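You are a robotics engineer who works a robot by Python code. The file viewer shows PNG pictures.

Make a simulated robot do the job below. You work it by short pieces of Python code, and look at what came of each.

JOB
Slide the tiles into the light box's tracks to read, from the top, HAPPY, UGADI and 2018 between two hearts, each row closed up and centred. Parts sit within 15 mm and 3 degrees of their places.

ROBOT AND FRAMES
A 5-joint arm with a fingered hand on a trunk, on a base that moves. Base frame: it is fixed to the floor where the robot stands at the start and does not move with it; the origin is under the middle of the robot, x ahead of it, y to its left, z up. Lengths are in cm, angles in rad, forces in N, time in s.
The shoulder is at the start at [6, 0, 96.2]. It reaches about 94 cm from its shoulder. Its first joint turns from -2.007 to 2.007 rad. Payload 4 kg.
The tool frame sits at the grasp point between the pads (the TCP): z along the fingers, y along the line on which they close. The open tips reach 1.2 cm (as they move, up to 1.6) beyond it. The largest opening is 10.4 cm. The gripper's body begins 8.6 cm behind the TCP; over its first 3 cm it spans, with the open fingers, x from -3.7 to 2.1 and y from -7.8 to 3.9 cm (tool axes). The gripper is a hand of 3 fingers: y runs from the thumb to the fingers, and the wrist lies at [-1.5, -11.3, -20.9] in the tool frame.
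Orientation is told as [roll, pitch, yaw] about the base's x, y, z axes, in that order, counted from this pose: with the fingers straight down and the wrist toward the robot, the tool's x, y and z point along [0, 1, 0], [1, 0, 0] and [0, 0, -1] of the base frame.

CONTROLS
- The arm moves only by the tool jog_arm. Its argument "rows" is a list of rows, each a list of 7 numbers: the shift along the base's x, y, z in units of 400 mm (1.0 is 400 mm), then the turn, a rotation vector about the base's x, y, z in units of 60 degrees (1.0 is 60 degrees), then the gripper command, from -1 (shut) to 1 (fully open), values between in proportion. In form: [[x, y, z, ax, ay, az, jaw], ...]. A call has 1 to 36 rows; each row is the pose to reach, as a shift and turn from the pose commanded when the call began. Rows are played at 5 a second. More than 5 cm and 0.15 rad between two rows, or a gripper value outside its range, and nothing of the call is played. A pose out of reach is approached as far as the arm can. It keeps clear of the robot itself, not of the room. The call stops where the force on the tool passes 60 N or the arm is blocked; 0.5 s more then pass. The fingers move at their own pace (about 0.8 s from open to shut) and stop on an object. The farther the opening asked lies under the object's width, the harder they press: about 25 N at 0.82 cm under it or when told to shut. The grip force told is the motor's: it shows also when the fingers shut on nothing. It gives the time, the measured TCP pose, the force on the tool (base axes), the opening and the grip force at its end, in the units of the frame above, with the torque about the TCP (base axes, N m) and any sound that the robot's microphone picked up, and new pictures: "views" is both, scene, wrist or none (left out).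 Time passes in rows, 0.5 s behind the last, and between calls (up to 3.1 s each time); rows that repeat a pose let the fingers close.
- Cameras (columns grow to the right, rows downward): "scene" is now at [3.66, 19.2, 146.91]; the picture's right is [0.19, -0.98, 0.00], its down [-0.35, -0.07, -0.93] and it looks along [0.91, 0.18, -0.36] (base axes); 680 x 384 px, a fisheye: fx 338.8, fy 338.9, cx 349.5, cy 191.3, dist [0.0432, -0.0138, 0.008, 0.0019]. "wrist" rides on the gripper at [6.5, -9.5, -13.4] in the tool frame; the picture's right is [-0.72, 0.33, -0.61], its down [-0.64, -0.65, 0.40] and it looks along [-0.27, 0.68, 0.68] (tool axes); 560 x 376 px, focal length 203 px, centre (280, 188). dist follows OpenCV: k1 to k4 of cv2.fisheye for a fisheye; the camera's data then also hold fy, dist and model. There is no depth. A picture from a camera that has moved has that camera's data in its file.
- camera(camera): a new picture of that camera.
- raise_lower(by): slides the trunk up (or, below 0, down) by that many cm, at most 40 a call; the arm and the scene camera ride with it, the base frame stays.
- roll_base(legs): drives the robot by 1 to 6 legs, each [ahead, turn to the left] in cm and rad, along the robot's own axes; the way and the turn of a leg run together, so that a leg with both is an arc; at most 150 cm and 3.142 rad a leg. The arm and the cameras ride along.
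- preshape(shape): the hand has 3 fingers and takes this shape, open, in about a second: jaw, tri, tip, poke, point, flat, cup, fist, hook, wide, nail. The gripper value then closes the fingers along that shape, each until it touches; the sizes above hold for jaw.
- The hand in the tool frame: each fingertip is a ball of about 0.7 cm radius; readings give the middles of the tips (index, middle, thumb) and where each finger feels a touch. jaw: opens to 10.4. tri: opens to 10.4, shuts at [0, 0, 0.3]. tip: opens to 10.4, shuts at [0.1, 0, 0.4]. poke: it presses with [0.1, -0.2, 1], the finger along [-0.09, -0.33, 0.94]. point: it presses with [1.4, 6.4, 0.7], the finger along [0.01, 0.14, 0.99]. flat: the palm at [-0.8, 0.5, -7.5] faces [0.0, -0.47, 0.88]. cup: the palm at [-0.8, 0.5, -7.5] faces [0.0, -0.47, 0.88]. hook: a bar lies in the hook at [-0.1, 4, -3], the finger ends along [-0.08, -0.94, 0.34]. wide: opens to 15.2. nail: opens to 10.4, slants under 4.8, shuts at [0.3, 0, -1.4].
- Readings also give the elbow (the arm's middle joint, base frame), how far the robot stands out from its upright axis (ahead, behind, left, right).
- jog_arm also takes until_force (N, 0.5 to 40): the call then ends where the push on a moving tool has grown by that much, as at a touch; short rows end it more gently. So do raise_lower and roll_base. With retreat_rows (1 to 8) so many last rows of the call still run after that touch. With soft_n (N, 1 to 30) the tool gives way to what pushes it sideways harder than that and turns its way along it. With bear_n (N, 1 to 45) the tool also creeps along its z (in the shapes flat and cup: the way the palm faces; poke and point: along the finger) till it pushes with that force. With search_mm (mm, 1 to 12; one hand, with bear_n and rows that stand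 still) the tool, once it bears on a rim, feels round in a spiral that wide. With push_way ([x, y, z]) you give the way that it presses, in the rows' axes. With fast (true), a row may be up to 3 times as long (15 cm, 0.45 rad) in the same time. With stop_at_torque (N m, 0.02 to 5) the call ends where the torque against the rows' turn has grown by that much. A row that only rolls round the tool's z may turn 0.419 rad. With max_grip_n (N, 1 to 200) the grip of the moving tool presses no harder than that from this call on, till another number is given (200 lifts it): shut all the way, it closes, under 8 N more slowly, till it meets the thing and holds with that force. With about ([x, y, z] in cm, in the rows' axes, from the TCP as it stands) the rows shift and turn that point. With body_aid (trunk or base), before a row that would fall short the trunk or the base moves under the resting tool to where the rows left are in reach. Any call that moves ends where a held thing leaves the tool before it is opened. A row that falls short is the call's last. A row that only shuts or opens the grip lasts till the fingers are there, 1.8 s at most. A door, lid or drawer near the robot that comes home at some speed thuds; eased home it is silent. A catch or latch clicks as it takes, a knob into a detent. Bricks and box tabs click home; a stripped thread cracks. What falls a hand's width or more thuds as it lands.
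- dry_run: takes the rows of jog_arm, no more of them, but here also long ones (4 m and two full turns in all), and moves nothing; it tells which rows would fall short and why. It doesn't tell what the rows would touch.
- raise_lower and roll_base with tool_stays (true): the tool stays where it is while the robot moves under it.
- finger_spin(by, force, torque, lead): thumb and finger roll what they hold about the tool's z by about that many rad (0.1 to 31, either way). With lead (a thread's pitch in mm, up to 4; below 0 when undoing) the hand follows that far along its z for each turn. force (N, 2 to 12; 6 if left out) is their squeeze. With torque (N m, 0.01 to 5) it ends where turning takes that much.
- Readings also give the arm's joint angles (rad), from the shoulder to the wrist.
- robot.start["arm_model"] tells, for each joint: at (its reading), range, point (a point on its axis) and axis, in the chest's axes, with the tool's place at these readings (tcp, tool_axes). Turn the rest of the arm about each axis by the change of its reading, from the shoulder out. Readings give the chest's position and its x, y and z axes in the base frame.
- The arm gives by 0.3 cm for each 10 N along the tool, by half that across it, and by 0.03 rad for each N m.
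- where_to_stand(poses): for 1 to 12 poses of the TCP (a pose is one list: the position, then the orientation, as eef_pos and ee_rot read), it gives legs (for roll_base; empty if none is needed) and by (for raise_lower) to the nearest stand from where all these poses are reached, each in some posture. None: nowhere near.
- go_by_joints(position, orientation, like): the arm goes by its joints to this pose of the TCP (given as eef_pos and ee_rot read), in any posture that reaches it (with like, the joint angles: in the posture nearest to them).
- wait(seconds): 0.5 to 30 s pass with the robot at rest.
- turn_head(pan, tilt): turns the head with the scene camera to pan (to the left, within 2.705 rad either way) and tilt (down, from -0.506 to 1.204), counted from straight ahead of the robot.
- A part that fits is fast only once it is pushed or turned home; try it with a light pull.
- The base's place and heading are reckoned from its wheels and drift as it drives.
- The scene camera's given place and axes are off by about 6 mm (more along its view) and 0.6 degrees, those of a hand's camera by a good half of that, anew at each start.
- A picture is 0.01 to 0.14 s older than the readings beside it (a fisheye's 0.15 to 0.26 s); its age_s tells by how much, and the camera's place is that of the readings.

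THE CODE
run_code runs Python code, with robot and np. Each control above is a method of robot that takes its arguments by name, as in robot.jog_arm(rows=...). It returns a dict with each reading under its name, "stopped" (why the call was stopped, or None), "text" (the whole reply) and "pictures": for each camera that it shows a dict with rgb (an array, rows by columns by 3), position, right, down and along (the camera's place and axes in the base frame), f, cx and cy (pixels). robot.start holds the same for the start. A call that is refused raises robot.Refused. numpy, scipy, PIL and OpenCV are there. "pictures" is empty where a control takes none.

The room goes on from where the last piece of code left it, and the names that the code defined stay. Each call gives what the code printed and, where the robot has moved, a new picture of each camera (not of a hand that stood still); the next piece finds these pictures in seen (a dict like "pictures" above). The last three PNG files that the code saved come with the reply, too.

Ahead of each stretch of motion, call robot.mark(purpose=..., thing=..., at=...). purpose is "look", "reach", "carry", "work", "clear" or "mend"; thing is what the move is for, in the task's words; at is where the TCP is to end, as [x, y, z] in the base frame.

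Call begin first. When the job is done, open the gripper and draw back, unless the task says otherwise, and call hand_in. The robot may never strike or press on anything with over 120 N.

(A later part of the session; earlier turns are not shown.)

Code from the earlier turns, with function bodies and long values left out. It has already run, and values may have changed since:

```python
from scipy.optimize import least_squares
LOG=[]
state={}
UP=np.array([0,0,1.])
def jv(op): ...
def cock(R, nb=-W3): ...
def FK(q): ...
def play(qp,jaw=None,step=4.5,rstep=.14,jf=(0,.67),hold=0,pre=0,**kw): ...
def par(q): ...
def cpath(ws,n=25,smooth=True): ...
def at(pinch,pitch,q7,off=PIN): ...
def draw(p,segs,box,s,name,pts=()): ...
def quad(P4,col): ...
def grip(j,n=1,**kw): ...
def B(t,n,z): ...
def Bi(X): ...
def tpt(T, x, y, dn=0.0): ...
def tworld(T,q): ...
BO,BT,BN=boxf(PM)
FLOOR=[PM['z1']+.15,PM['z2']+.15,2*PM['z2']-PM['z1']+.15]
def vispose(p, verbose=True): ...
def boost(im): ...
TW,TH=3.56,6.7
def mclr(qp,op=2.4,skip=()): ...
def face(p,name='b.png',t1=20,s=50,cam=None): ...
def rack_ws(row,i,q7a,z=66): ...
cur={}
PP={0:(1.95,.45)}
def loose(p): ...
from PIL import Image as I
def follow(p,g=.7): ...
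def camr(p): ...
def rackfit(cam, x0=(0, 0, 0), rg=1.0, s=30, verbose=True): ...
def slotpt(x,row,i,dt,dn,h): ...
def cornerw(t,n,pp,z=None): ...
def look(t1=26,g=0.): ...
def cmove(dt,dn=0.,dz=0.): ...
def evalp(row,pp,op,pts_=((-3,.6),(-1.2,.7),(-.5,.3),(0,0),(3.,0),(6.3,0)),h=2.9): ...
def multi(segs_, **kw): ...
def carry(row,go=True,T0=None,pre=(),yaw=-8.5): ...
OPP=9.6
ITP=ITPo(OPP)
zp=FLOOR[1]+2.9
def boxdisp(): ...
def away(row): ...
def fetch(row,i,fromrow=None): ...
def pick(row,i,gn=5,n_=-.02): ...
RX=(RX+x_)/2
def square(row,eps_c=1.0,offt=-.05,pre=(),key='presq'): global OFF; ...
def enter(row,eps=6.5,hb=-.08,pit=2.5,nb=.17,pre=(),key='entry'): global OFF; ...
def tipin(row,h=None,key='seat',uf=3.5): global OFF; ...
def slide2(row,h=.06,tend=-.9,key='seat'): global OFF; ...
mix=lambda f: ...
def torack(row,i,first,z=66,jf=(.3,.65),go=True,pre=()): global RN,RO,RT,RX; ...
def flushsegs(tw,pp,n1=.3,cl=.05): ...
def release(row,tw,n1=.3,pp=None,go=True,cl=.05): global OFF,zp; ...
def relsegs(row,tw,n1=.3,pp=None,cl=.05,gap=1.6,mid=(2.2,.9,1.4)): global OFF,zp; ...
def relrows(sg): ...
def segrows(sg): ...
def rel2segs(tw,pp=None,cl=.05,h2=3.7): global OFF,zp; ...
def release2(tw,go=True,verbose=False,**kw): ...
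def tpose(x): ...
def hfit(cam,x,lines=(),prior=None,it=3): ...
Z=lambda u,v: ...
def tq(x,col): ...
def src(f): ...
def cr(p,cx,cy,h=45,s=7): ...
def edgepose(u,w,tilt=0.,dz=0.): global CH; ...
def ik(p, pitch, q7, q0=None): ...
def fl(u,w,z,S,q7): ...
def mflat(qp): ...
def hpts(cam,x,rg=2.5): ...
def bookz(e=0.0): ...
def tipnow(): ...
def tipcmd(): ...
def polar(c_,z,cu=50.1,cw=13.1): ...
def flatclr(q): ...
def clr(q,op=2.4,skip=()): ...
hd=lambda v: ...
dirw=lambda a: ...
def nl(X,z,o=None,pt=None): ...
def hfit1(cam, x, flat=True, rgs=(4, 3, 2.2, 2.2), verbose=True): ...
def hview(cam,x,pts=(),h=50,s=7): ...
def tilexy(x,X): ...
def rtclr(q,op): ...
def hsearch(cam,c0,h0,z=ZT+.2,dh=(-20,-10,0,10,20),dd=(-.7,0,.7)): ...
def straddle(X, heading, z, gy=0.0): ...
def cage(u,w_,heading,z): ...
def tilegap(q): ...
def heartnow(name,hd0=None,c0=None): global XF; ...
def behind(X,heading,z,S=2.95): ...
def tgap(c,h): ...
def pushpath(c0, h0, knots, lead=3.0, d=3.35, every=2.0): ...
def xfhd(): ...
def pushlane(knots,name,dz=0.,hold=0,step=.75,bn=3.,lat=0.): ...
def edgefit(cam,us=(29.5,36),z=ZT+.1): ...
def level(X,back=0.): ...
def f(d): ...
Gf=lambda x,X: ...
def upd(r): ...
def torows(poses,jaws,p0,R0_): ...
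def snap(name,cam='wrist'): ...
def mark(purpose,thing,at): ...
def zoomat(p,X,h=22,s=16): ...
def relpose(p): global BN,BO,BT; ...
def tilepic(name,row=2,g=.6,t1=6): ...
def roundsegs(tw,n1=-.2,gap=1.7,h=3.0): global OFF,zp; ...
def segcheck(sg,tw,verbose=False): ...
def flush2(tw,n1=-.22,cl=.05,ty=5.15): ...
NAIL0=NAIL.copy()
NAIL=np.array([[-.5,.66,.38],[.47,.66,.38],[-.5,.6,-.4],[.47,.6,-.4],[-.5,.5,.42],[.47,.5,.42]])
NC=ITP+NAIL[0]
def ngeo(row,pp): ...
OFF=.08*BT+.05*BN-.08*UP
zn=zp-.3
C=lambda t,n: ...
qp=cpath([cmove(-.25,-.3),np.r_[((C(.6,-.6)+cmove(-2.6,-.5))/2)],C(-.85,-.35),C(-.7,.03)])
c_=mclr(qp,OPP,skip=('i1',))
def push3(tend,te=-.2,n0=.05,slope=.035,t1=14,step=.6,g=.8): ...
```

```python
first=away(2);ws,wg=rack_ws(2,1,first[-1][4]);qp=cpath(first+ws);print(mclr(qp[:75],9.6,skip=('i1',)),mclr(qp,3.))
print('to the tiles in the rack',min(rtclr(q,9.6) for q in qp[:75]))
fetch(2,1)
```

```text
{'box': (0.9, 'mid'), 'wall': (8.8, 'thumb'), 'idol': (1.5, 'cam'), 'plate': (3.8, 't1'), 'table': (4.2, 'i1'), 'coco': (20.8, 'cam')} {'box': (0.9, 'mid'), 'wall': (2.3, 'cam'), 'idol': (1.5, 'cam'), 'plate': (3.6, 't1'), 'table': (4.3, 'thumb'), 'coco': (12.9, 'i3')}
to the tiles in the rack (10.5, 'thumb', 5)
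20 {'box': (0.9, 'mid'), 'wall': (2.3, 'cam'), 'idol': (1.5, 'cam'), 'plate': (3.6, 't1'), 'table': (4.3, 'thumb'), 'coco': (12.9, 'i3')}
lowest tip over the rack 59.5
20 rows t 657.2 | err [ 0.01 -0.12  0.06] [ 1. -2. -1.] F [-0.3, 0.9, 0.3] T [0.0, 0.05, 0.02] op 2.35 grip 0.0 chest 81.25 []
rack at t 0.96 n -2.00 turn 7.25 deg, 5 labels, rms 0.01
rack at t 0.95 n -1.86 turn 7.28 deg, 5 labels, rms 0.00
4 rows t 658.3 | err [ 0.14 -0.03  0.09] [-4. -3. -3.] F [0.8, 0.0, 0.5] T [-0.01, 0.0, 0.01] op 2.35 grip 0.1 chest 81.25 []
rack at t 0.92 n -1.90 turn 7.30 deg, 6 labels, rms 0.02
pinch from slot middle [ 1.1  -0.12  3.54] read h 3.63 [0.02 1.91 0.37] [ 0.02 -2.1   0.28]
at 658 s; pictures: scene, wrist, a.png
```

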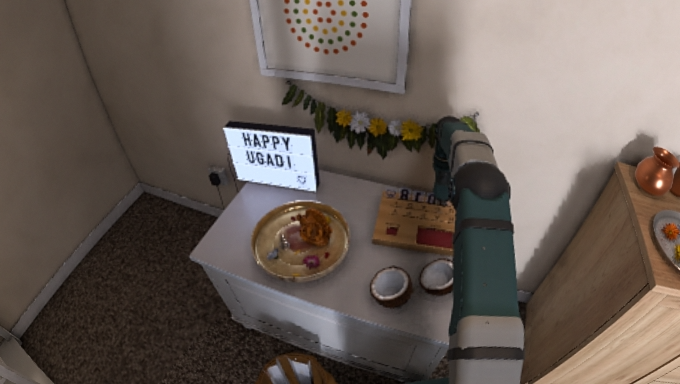

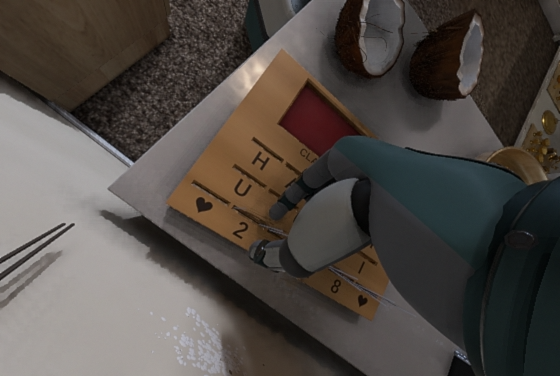

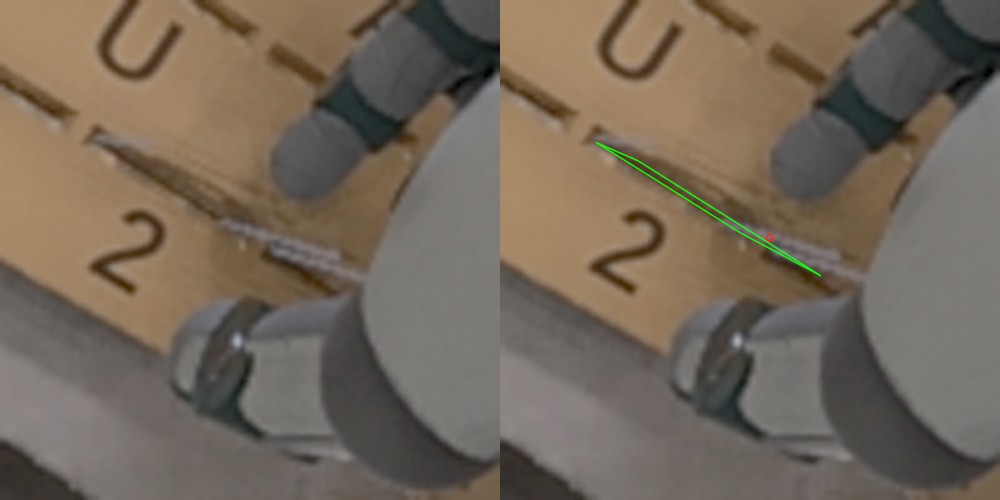

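```python
ok=pick(2,1);print(ok)
```

```text
cock [30.8 30.3 -4.6  3. ]
1 rows t 660.0 | err [-0.02  0.2  -0.07] [ 2.  2. -2.] F [-1.5, 1.3, -0.3] T [0.03, 0.1, -0.04] op 0.0 grip 5.2 chest 81.25 ['touch: [[0.11, 0.05, 0.64], -, [0.12, -0.88, -0.87]]']
[[0.24, 0.5, 0.4], [-0.92, -0.35, -5.26], [0.02, -0.97, 0.34]] F_n -2.0
wall (1.1, 'cam')
9 rows t 662.2 | err [0.11 0.12 0.15] [-3. -3. -4.] F [0.1, -0.1, -0.5] T [-0.01, 0.04, -0.01] op 0.0 grip 4.7 chest 81.25 ['touch: [[0.18, -0.22, 0.42], -, [0.13, -0.32, 0.41]]']
[[0.25, 0.17, 0.37], [-0.89, -0.3, -5.77], [-0.03, -0.8, 0.49]]
rack at t 1.00 n -1.84 turn 7.26 deg, 7 labels, rms 0.02
True
at 662 s; pictures: scene, wrist, b.png
```

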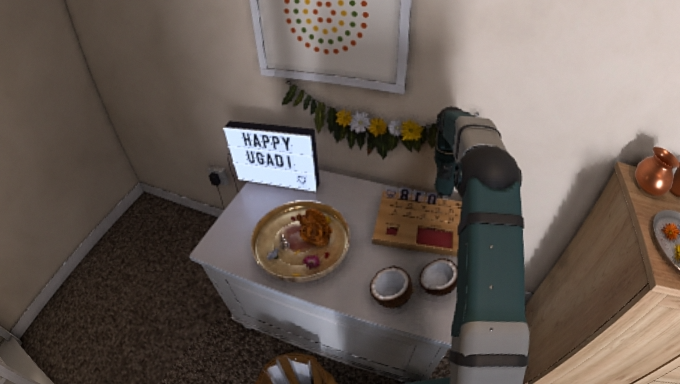

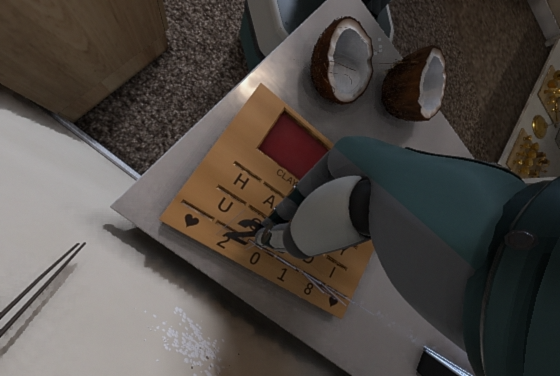

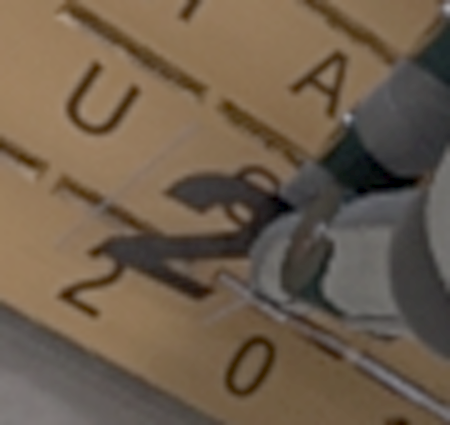

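```python
carry(2,T0=np.r_[np.radians([4.7,4,cur['phi0']+2.5]),2.95,1.3])
```

```text
{'box': (5.6, 'thumb'), 'wall': (1.9, 'i3'), 'idol': (9.4, 'p3'), 'plate': (7.5, 't2'), 'table': (5.2, 'thumb'), 'coco': (12.7, 'i3')}
tile lowest 52.0 to other tiles (1.01, (2, 2, 0)) max t -1.10
33 rows t 669.2 | err [-0.1   0.2  -0.12] [-1.  3.  3.] F [-0.2, 0.0, -0.8] T [-0.02, 0.01, -0.01] op 0.0 grip 3.5 chest 81.25 ['touch: [[0.07, 0.02, 0.44], -, [0.07, -0.07, 0.29]]']
box moved t 0.03 n 0.02 turn -0.07 deg ['rail0', 'rail1', 'rail2', 'back', 'face0', 'face1', 'face2', 'bot'] cost 1.7
vision-cmd (t,n,z) [ 0.13 -0.07 -0.1 ] rot [1. 3. 4.] edges 8 cost 1.7
fit 46.6 ax 8.5 az 2.1 phi 4.8 a 2.83 b 1.28 {'L': 13.1, 'To': 6.6, 'Bo': 8.1, 'R': 1.9}
seen: eps,yaw,pit [31.1 -4.7  2. ] pinch [-6.38  0.87 56.82] {'TL': array([-4.64,  1.05, 59.38]), 'BL': array([-1.17,  1.29, 53.65]), 'BR': array([-4.16,  1.  , 51.84]), 'TR': array([-7.62,  0.77, 57.57])}
at 669 s; pictures: scene, wrist, a.png
```

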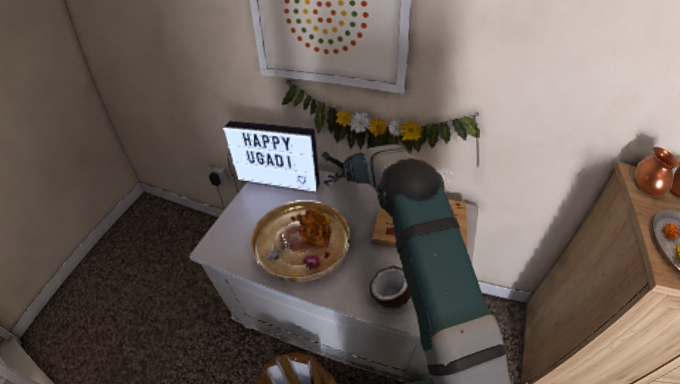

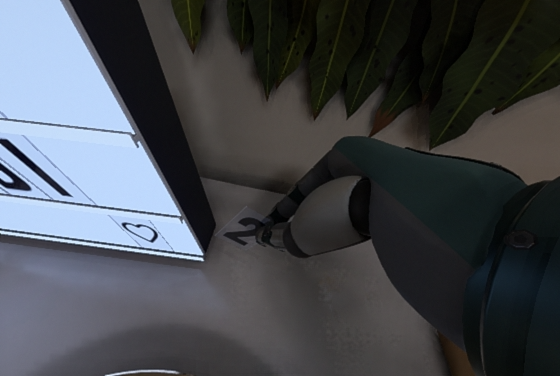

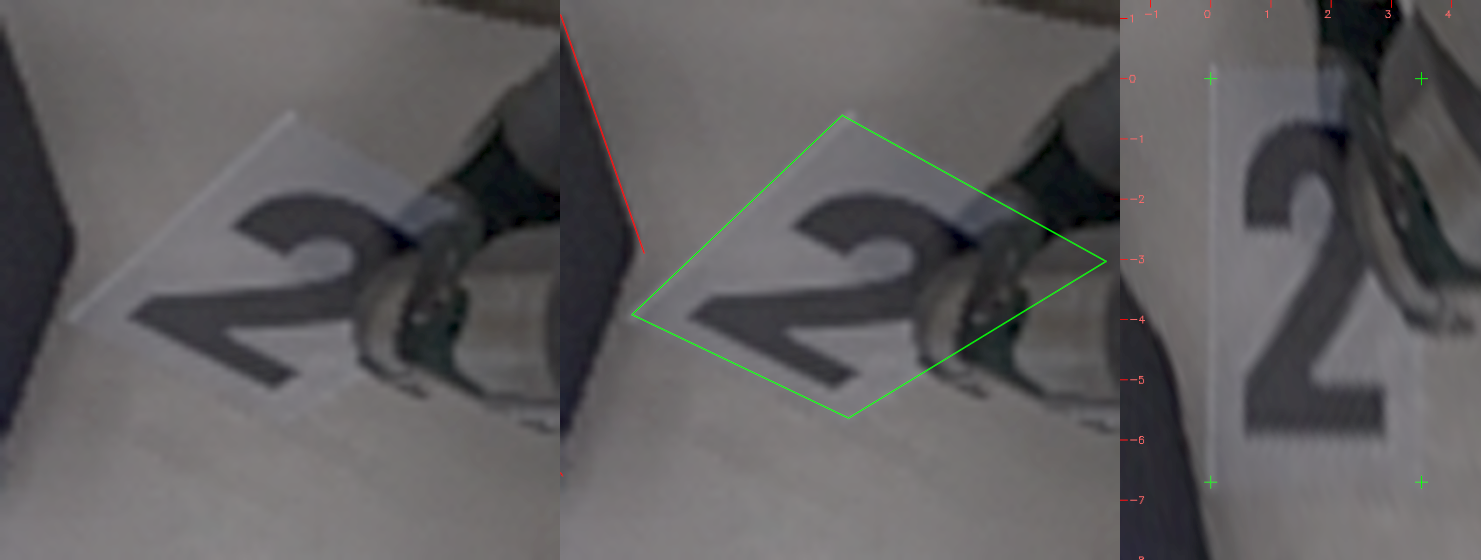

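```python
def square2(target=38.7,eps_c=2.):
    T=cur['T'];w0=par(state['qc']);P_,R=FK(state['qc']);bl=P_+R@tpt(T,0,TH)
    def f(dS):
        w=at(bl+.45*BT,w0[3]+dS,w0[4]-.64*dS,tpt(T,0,TH));return np.degrees(tworld(T,ik(w[:3],*w[3:])[0])[0][0]+T[2])-target,w
    dS=least_squares(lambda v:[f(v[0])[0]],[0.]).x[0];print('dS %.3f'%dS)
    square(2,eps_c=eps_c,pre=[f(dS)[1]] if abs(dS)>.012 else ())
square2()
```

```text
dS -0.054
q [-0.17  1.1   1.11  0.06  0.97] e 0.01 eps,yaw,pit [ 2.  -4.4  1.4] pinch [-2.96  1.05 59.06] TL [-0.18  1.24 60.44] BL [ 0.05  1.4  53.75] BR [-3.43  1.13 53.62]
expect ax 8.5 az 2.1 phi 33.4 a 2.83 b 1.28
18 {'box': (2.1, 'thumb'), 'wall': (2.6, 'i3'), 'idol': (6.5, 'p3'), 'plate': (5.7, 't1'), 'table': (4.9, 'thumb'), 'coco': (17.7, 'fore')}
18 rows t 673.2 | err [-0.06  0.13  0.06] [0. 4. 2.] F [0.8, -0.2, -0.7] T [0.01, -0.02, 0.02] op 0.0 grip 4.4 chest 81.25 ['touch: [[0.08, 0.05, 0.37], -, [0.08, -0.1, 0.4]]']
box moved t 0.00 n -0.05 turn 0.01 deg ['rail0', 'rail1', 'rail2', 'back', 'face0', 'face1', 'bot'] cost 3.4
vision-cmd (t,n,z) [0.07 0.02 0.06] rot [-0.  3.  2.] edges 7 cost 3.4
fit 37.0 ax 9.6 az 2.5 phi 33.7 a 2.88 b 1.28 {'L': 3.9, 'To': 9.7, 'Bo': 7.5, 'R': 1.0}
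glyph ax 9.4 az 2.5 phi 32.8 a 2.86 b 1.26 n 157 of 595 mad 0.15
seen: eps,yaw,pit [ 6.4 -3.2  2.5] pinch [-3.69 -1.13 57.31] {'TL': array([-0.99, -1.02, 58.89]), 'BL': array([-0.23, -0.73, 52.24]), 'BR': array([-3.71, -0.92, 51.84]), 'TR': array([-4.46, -1.22, 58.49])}
at 673 s; pictures: scene, wrist, a.png
```

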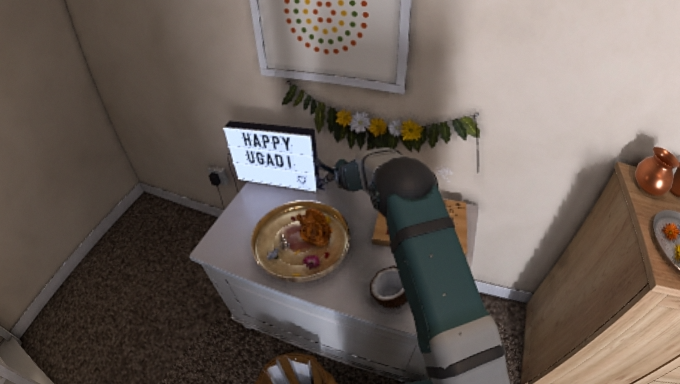

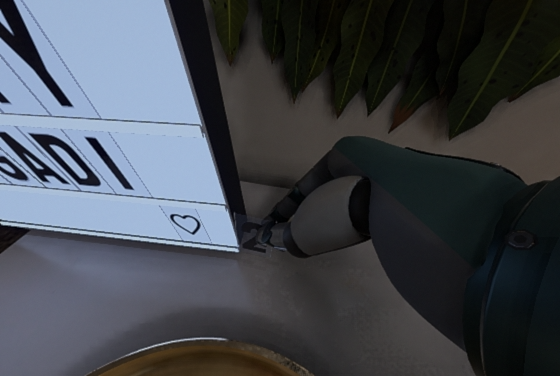

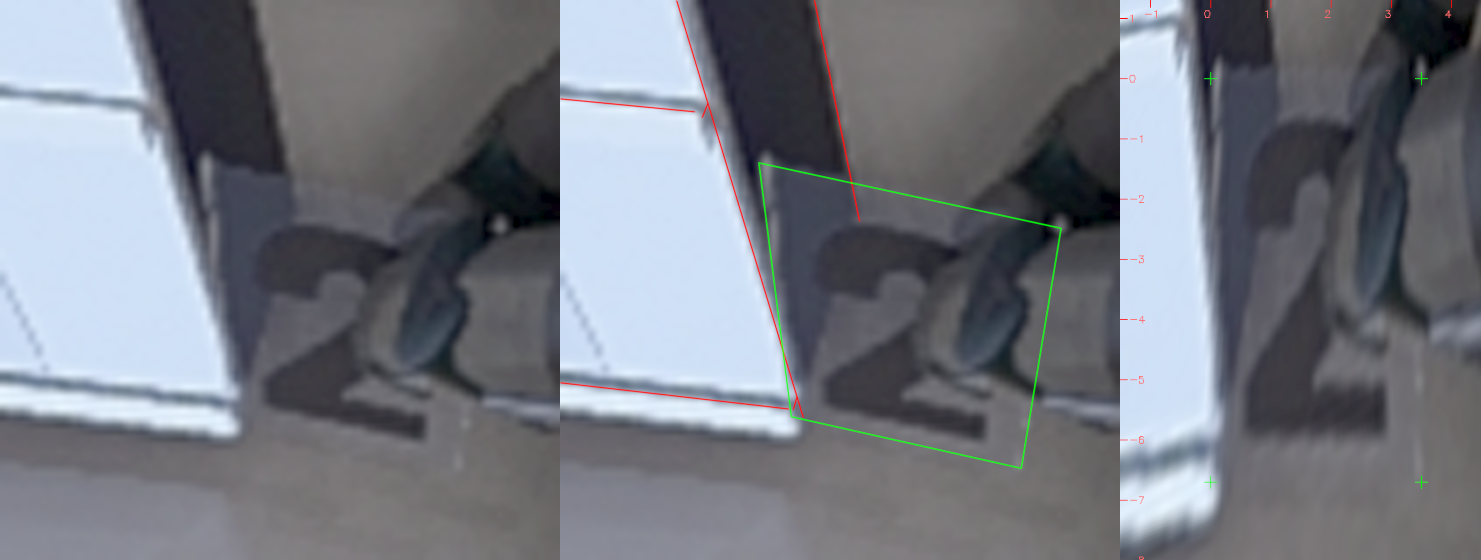

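```python
enter(2,hb=-.05)
```

```text
q [-0.17  1.11  1.18 -0.04  0.98] e 0.01 eps,yaw,pit [ 6.5 -3.1  2.5] pinch [-3.03 -0.29 56.42] TL [-0.33 -0.19 58.01] BL [ 0.43  0.1  51.36] BR [-3.04 -0.09 50.95]
7 rows t 674.9 | err [0.02 0.05 0.19] [1. 1. 3.] F [-0.2, -0.4, -0.2] T [-0.02, -0.03, 0.04] op 0.0 grip 3.9 chest 81.25 ['touch: [[0.02, 0.05, 0.38], -, [0.02, -0.18, 0.41]]']
box moved t -0.06 n 0.07 turn 0.02 deg ['rail0', 'rail1', 'rail2', 'back', 'face0', 'face1', 'bot'] cost 3.3
vision-cmd (t,n,z) [ 0.09 -0.03  0.13] rot [1. 1. 2.] edges 7 cost 3.5
fit 39.6 ax 9.4 az 2.1 phi 33.3 a 2.85 b 1.25 {'L': 4.8, 'To': 8.7, 'Bo': 9.3, 'R': 1.0}
glyph ax 10.0 az 3.1 phi 32.2 a 2.83 b 1.30 n 139 of 595 mad 0.12
free seen: eps,yaw,pit [ 6.5 -3.   2.4] pinch [-2.92 -0.35 56.55] {'TL': array([-0.22, -0.25, 58.13]), 'BL': array([ 0.54,  0.03, 51.48]), 'BR': array([-2.93, -0.16, 51.08]), 'TR': array([-3.69, -0.44, 57.73])}
seen: eps,yaw,pit [ 7.  -2.7  2.4] pinch [-2.92 -0.35 56.55] {'TL': array([-0.26, -0.27, 58.16]), 'BL': array([ 0.56,  0.02, 51.52]), 'BR': array([-2.91, -0.15, 51.08]), 'TR': array([-3.73, -0.44, 57.73])}
bottom edge over floor at the mouth -0.00 (free -0.03)
at 675 s; pictures: scene, wrist, a.png, b.png
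```

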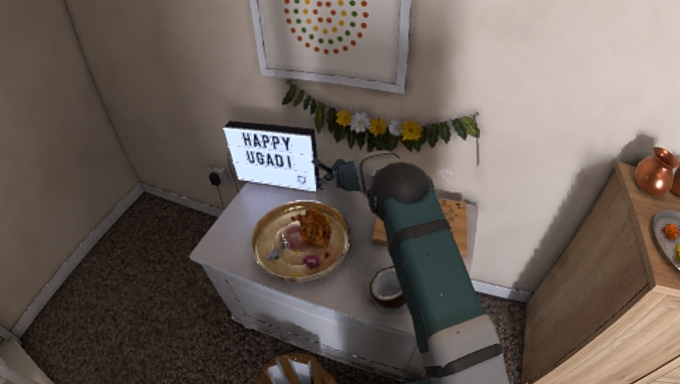

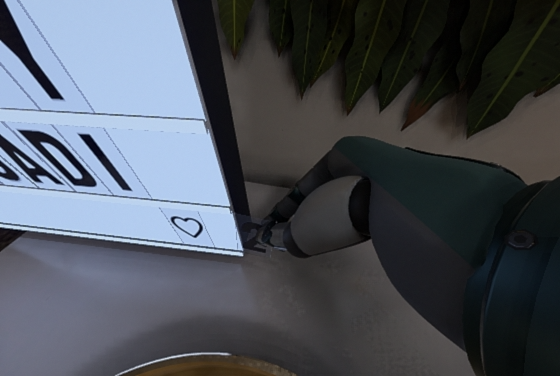

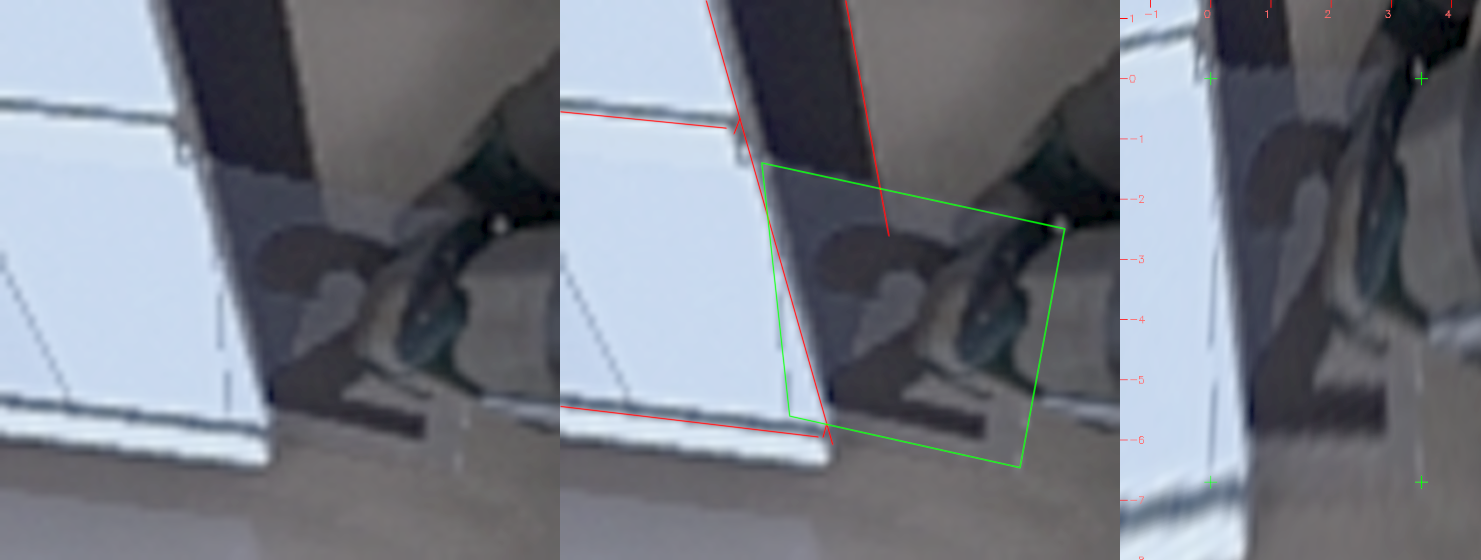

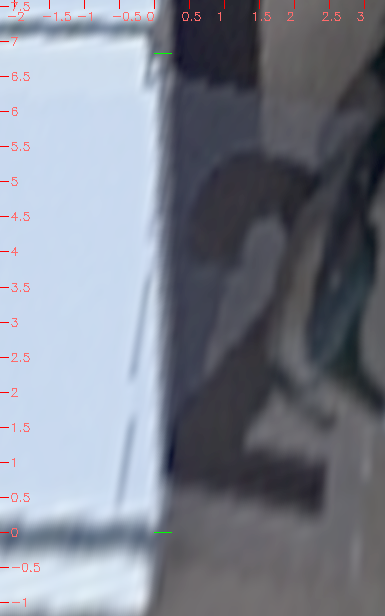

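```python
tipin(2,h=-.06)
```

```text
q [-0.17  1.13  1.13  0.05  0.98] e 0.01 eps,yaw,pit [ 5.3 -3.5  0.3] pinch [-2.95  0.05 56.46] TL [-0.21  0.21 57.98] BL [ 0.41  0.25 51.31] BR [-3.07  0.04 50.99]
q [-0.18  1.14  1.07  0.11  0.93] e 0.01 eps,yaw,pit [ 2.8 -1.1  0. ] pinch [-2.32  0.06 56.63] TL [ 0.49  0.11 58.03] BL [ 0.81  0.11 51.34] BR [-2.68  0.04 51.17]
5 rows t 676.4 | err [-0.04  0.14  0.06] [-1.  3.  3.] F [0.3, -0.1, 1.7] T [-0.02, 0.01, 0.0] op 0.0 grip 4.0 chest 81.25 ['touch: [[0.06, -0.02, 0.5], -, [0.08, -0.1, 0.39]]']
box moved t 0.03 n -0.03 turn -0.02 deg ['rail0', 'rail1', 'rail2', 'back', 'face0', 'face1', 'bot'] cost 4.5
vision-cmd (t,n,z) [ 0.06 -0.12  0.06] rot [1. 1. 3.] edges 7 cost 4.6
fit 41.0 ax 12.6 az 2.3 phi 33.0 a 2.76 b 1.25 {'L': 10.7, 'To': 6.0, 'Bo': 9.3}
glyph ax 12.3 az 2.7 phi 33.5 a 2.84 b 1.30 n 172 of 595 mad 0.19
free seen: eps,yaw,pit [ 2.8 -1.  -0.1] pinch [-2.27 -0.05 56.68] {'TL': array([ 0.54,  0.  , 58.09]), 'BL': array([ 0.86, -0.01, 51.4 ]), 'BR': array([-2.63, -0.07, 51.23]), 'TR': array([-2.96, -0.06, 57.92])}
seen: eps,yaw,pit [2.8 1.4 1.6] pinch [-2.27 -0.05 56.68] {'TL': array([ 0.47, -0.15, 58.09]), 'BL': array([ 0.79,  0.03, 51.4 ]), 'BR': array([-2.7 ,  0.12, 51.23]), 'TR': array([-3.03, -0.06, 57.92])}
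bottom edge over floor at the mouth -0.09 (free -0.09)
at 676 s; pictures: scene, wrist, a.png, b.png
```

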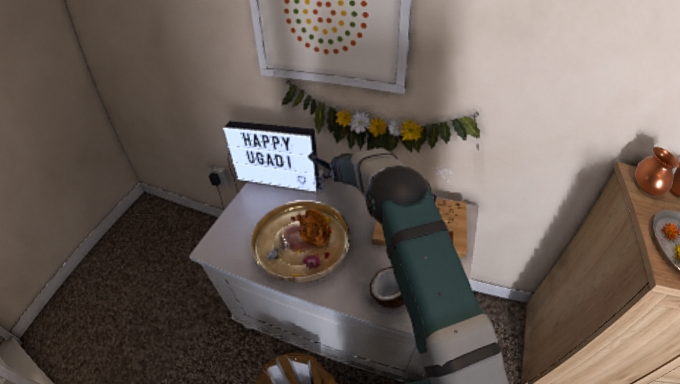

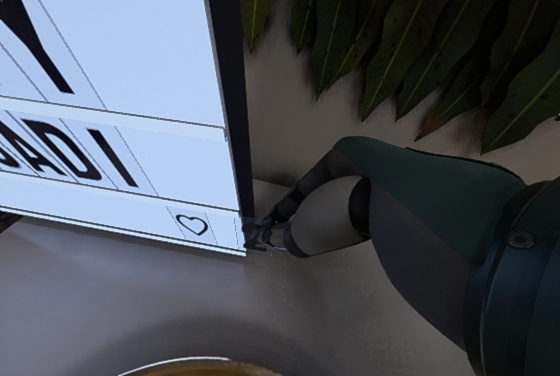

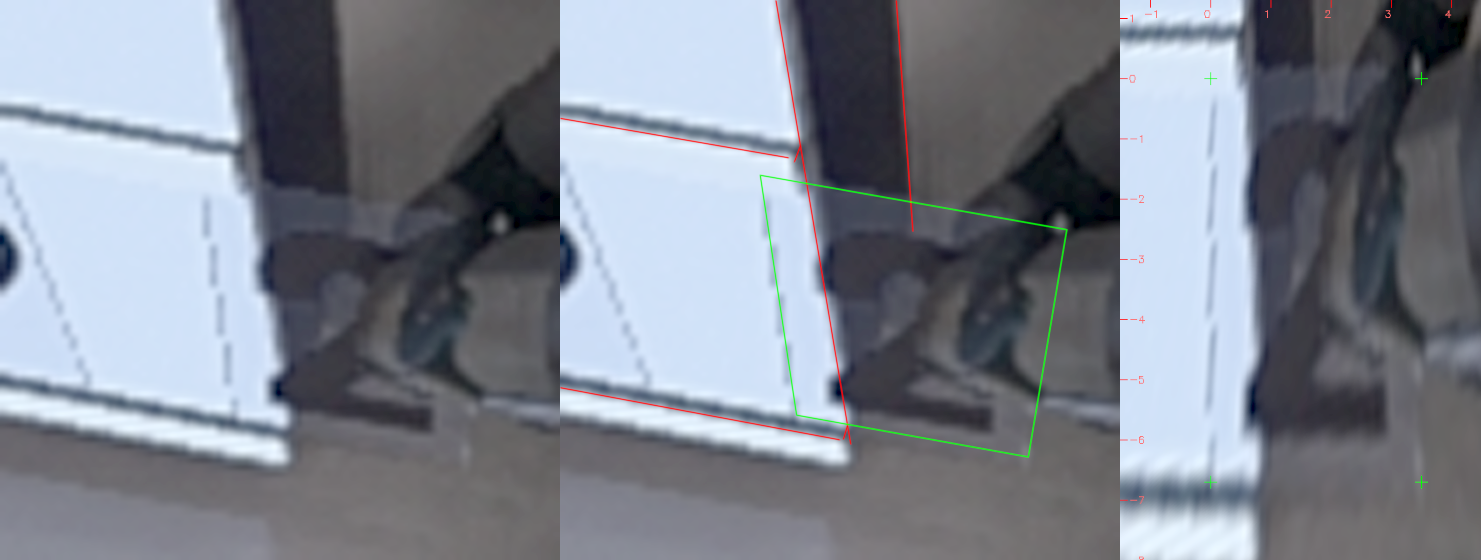

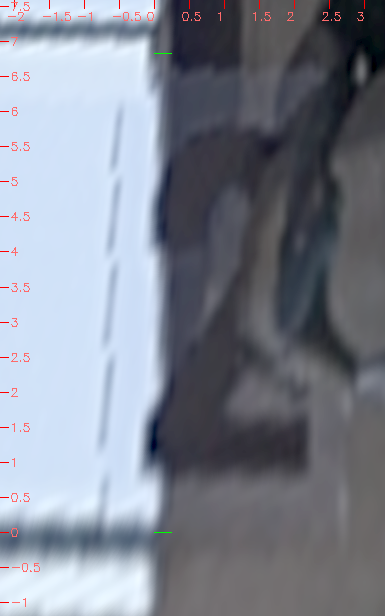

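```python
slide2(2,h=cur['h'][1]+.13,tend=-.86)
```

```text
q [-0.18  1.14  1.07  0.11  0.93] e 0.01 eps,yaw,pit [ 2.9 -1.1  0. ] pinch [-2.16  0.06 56.77] TL [ 0.64  0.11 58.18] BL [ 0.98  0.11 51.48] BR [-2.51  0.04 51.31]
q [-0.19  1.16  1.02  0.14  0.92] e 0.01 eps,yaw,pit [2.4 0.1 0. ] pinch [-0.9  -0.01 56.89] TL [ 1.91 -0.02 58.27] BL [ 2.2  -0.02 51.58] BR [-1.3  -0.01 51.43]
7 rows t 678.0 | err [ 0.03  0.34 -0.03] [2. 1. 2.] F [1.1, -1.2, -0.3] T [-0.02, 0.0, 0.02] op 0.0 grip 3.8 chest 81.25 ['touch: [[0.27, -0.01, 0.38], -, [0.07, -0.07, 0.54]]']
box moved t 0.08 n 0.03 turn -0.09 deg ['rail0', 'rail1', 'rail2', 'back', 'face0', 'face1', 'bot'] cost 6.6
vision-cmd (t,n,z) [ 0.21 -0.08 -0.05] rot [ 4. -0.  2.] edges 7 cost 6.6
seen: eps,yaw,pit [ 2.6  0.3 -0.1] pinch [-0.74 -0.12 56.84] {'TL': array([ 2.07, -0.13, 58.23]), 'BL': array([ 2.37, -0.14, 51.54]), 'BR': array([-1.13, -0.12, 51.38]), 'TR': array([-1.43, -0.11, 58.08])}
at 678 s; pictures: scene, wrist, a.png, b.png
```

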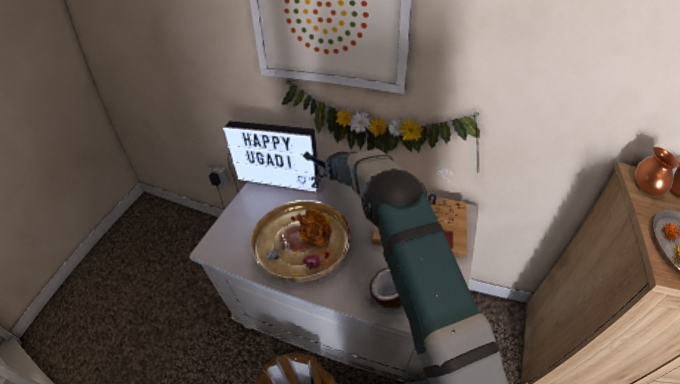

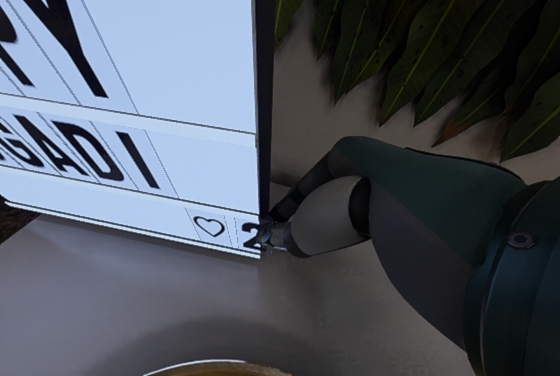

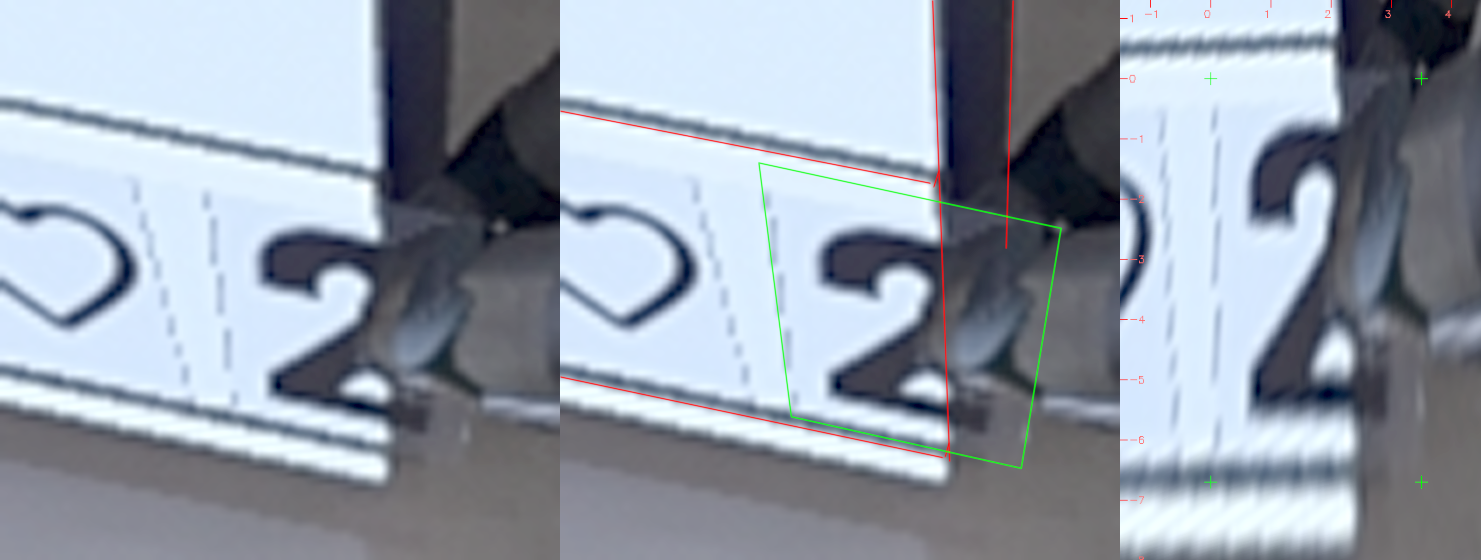

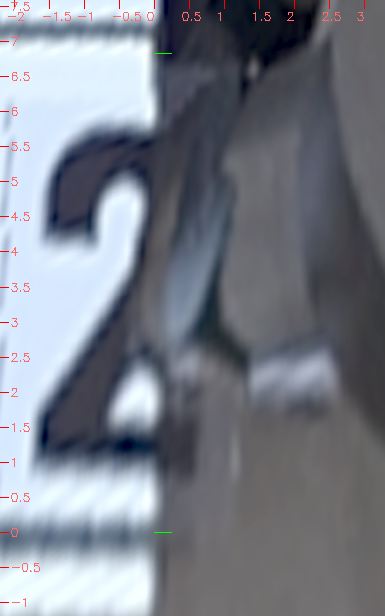

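```python
def look(t1=26,g=0.):
    p=snap('push');cur['push']=p;follow(p,g);vispose(p);loose(p)
    nom=Bi(p['lp']+p['lR']@NC);rd=Bi(p['lp']+p['lR']@(np.array([.02,p['tips'][0][1],.39])+NAIL[0]));cur['nc']=rd if p['tips'][0][1]<5.4 else (rd+nom)/2
    print('nail corner',cur['nc'],'nominal',nom,'tips',p['tips'][0]);face(p,'a.png',t1,34,p['lcam'])
def letgo(tw,nm,t1=14):
    global OFF
    mark('clear','let go of tile '+nm,state['p'])
    r=grip(jv(2.6),2);assert not r.get('touch') and r['opening']>2.2
    sg=roundsegs(tw);a_,b_=segcheck(sg,tw);assert a_>.8 and b_>.6
    OFF=.05*BN+.07*BT;sg2=sg+flush2(tw);qs,n_=multi(sg2,dry=True);assert n_<=36
    mark('work','push tile %s along its track'%nm,cornerw(2.9,0.,PP[2]))
    r=multi(sg2);print(r.get('touch'));look(t1=t1,g=.6);boxdisp()
letgo(-1.3,'2')
```

```text
2 rows t 679.5 | err [ 0.04  0.34 -0.  ] [2. 1. 2.] F [0.5, 0.0, 0.2] T [0.01, -0.02, 0.03] op 2.86 grip 0.0 chest 81.25 ['mean force: [0.14, -0.06, -0.08]']
18 {'box': (1.4, 'thumb'), 'wall': (4.2, 'palm'), 'idol': (1.8, 'cam'), 'plate': (2.2, 'thumb'), 'table': (3.8, 'thumb'), 'coco': (19.1, 'cam')} tile (0.76, 'i1')
30 rows t 686.0 | err [0.14 0.17 0.03] [ 2. -2. -2.] F [0.2, -0.3, -0.6] T [0.01, 0.03, 0.01] op 9.32 grip 0.1 chest 81.25 []
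None
box moved t -0.00 n 0.04 turn 0.12 deg ['rail0', 'rail1', 'rail2', 'left2', 'bot'] cost 12.0
vision-cmd (t,n,z) [0.17 0.11 0.04] rot [ 2. -2. -2.] edges 5 cost 11.9
nail corner [-0.27  0.08 54.21] nominal [-0.29  0.07 54.22] tips [0.   5.52 0.33]
box from start: end t 0.01 n -0.35, middle t -0.07 n 0.21, turn -2.1
at 686 s; pictures: scene, wrist, a.png
```

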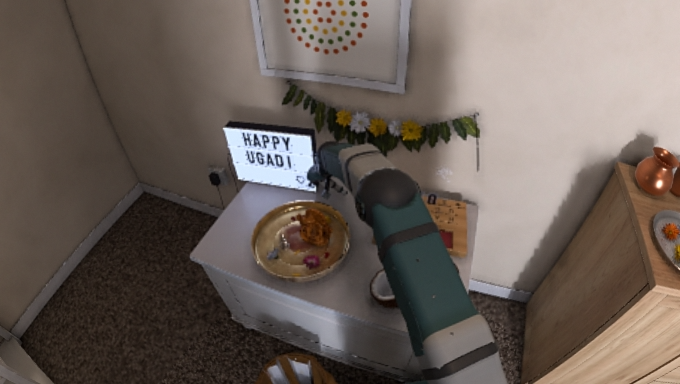

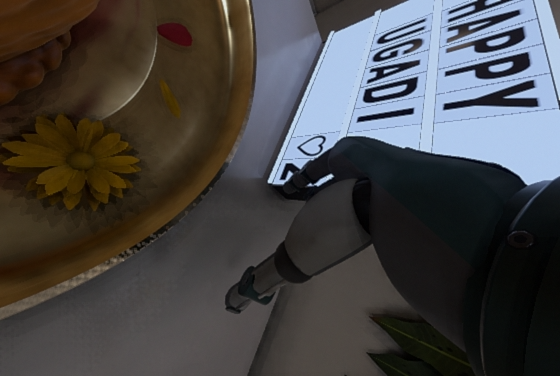

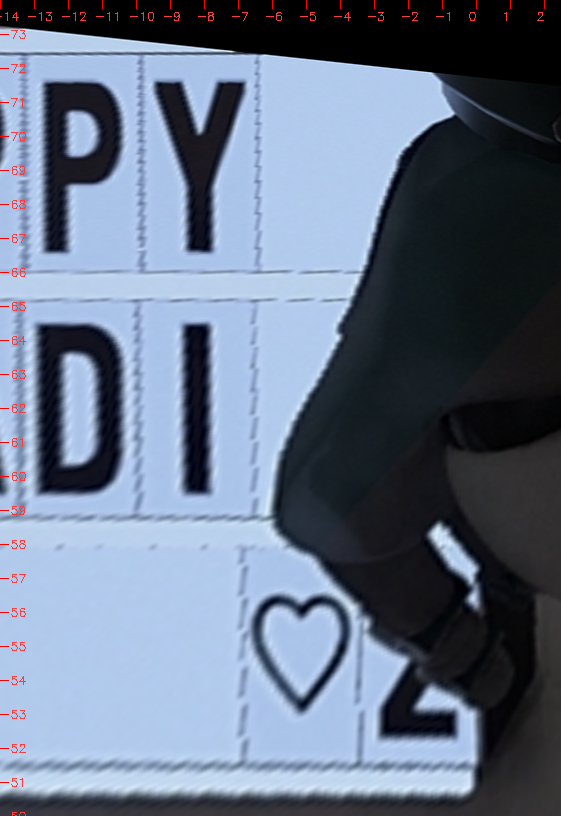

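```python
push3(3.0,te=0.,n0=.04,slope=.025)
```

```text
9 rows t 688.0 | err [ 0.06 -0.06 -0.14] [-1.  4.  2.] F [-1.7, 0.6, 0.6] T [0.0, 0.01, 0.03] op 9.24 grip 0.0 chest 81.25 ['touch: [[-0.47, 6.11, 0.79], -, -]']
[0.0, 5.52, 0.33] [[-0.47, 6.11, 0.79], None, None]
box moved t -0.09 n 0.19 turn 0.25 deg ['rail0', 'rail1', 'rail2', 'left1', 'face2', 'left2', 'bot'] cost 12.3
vision-cmd (t,n,z) [ 0.09  0.09 -0.06] rot [0. 4. 2.] edges 7 cost 12.4
nail corner [ 3.09 -0.   54.07] nominal [ 3.07 -0.01 54.08] tips [0.   5.52 0.33]
box from start: end t -0.07 n -0.20, middle t -0.14 n 0.31, turn -1.9
at 688 s; pictures: scene, wrist, a.png
```

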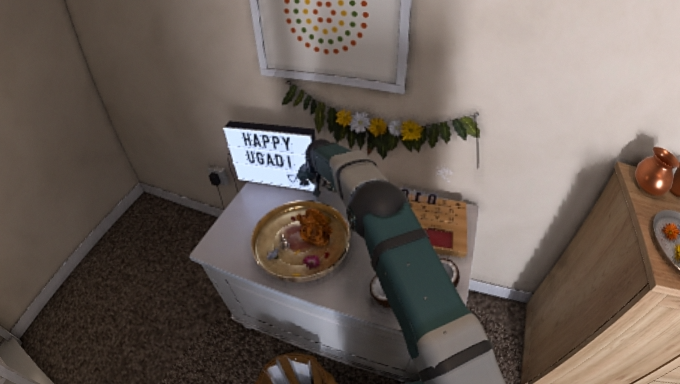

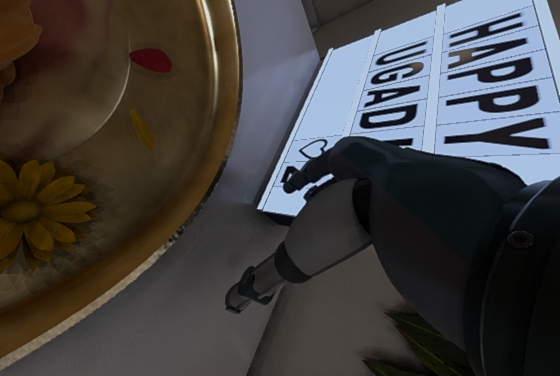

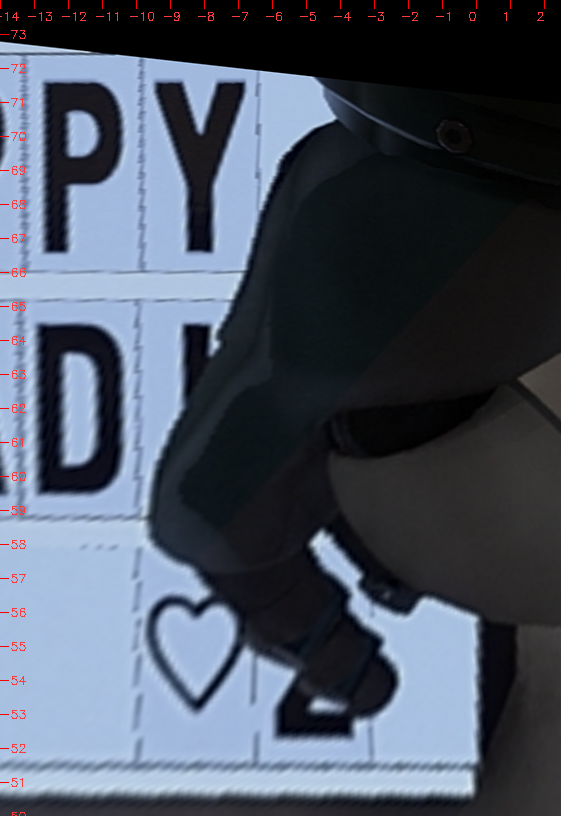

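```python
def getone(i):
    fetch(2,i);d=cur['pin']
    assert .9<d[0]<1.25 and abs(d[1])<.3 and 3.3<d[2]<3.8,d
    ok=pick(2,i);print(ok);return ok
ok=getone(2)
```

```text
19 {'box': (1.0, 'mid'), 'wall': (2.1, 'wr'), 'idol': (1.4, 'cam'), 'plate': (3.6, 't1'), 'table': (4.2, 'thumb'), 'coco': (14.9, 'i3')}
lowest tip over the rack 59.6
19 rows t 692.3 | err [-0.03  0.23  0.09] [-3. -1.  2.] F [0.2, 0.4, 0.4] T [0.01, 0.0, 0.02] op 2.33 grip 0.2 chest 81.25 []
rack at t 0.83 n -1.66 turn 7.27 deg, 7 labels, rms 0.02
rack at t 0.97 n -1.88 turn 7.40 deg, 7 labels, rms 0.01
4 rows t 693.6 | err [ 0.05  0.2  -0.07] [-2. -1.  7.] F [0.4, 0.3, 0.1] T [-0.01, 0.01, -0.04] op 2.33 grip 0.1 chest 81.25 []
rack at t 0.82 n -1.84 turn 7.03 deg, 6 labels, rms 0.01
pinch from slot middle [1.05 0.17 3.53] read h 3.46 [-0.02  1.97  0.37] [ 0.   -2.03  0.26]
cock [28.7 28.2 -5.   4.2]
2 rows t 695.0 | err [0.1  0.12 0.05] [ 2. -1.  8.] F [-0.7, 0.8, -0.1] T [0.02, 0.1, -0.01] op 0.12 grip 5.0 chest 81.24 ['touch: [[0.13, 0.28, 0.65], -, [0.11, -0.64, -0.86]]']
[[0.13, 0.8, 0.44], [-0.86, -0.24, -4.86], [-0.03, -0.74, 0.16]] F_n -1.0
wall (0.7, 'wr')
9 rows t 697.1 | err [ 0.12  0.17 -0.18] [-1.  0.  0.] F [0.4, 0.2, 0.5] T [0.03, 0.02, 0.01] op 0.0 grip 4.6 chest 81.25 []
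[[0.18, 0.27, 0.22], [-0.94, -0.25, -5.67], [0.02, -0.6, 0.23]]
rack at t 1.00 n -1.85 turn 7.32 deg, 7 labels, rms 0.02
False
at 697 s; pictures: scene, wrist, a.png, b.png
```

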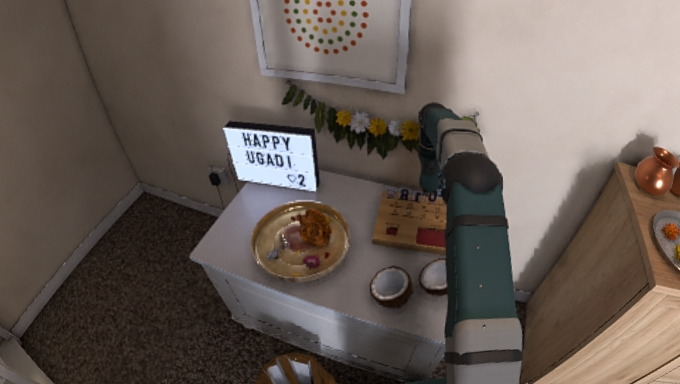

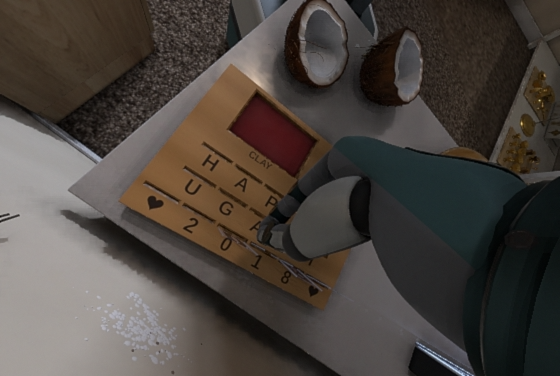

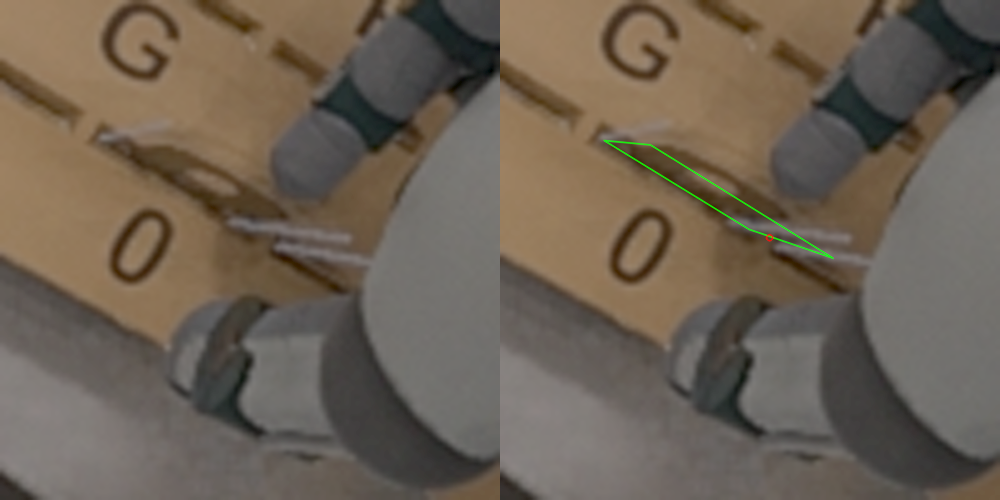

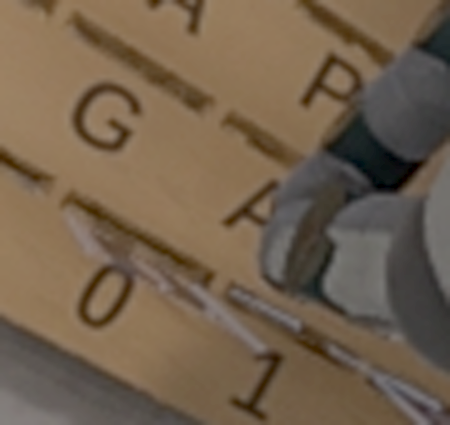

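```python
p=cur['held'];cam=camr(p);x,_=rackfit(cam,RX)
def slotq(x,i,lean,up=0,row=2):return [slotpt(x,row,i,a,lean*(h+1.0),h) for a,h in((-1.72,0),(1.72,0),(1.72,4.8+up),(-1.72,4.8+up))]
bx=(205,205,335,305)
I.fromarray(boost(np.hstack([draw(cam,[],bx,6,None),draw(cam,quad(slotq(x,2,0),(0,255,0))+quad(slotq(x,2,.12),(255,0,0))+quad(slotq(x,3,0),(0,255,0))+quad(slotq(x,4,0),(0,255,0)),bx,6,None)]))).save('a.png')
ps=snap('sc','scene');I.fromarray(boost(draw(ps,[],(380,165,460,225),12,None))).save('b.png')
print([(l['time'],l['force'],l['fingertips'][0],l['fingertips'][2],l.get('touch')) for l in LOG[-3:]])
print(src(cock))
```

```text
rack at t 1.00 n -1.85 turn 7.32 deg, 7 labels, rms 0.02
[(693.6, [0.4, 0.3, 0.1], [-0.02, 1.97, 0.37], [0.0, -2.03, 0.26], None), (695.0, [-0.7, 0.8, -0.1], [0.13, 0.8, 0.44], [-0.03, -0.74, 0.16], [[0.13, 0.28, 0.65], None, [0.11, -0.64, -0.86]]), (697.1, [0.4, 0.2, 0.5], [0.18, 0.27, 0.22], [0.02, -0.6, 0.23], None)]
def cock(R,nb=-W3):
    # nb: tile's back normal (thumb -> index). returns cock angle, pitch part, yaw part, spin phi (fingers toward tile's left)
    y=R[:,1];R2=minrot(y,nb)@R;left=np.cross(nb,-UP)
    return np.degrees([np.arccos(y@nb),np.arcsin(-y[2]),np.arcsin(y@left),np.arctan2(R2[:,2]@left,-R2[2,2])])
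at 697 s; pictures: a.png, b.png
```

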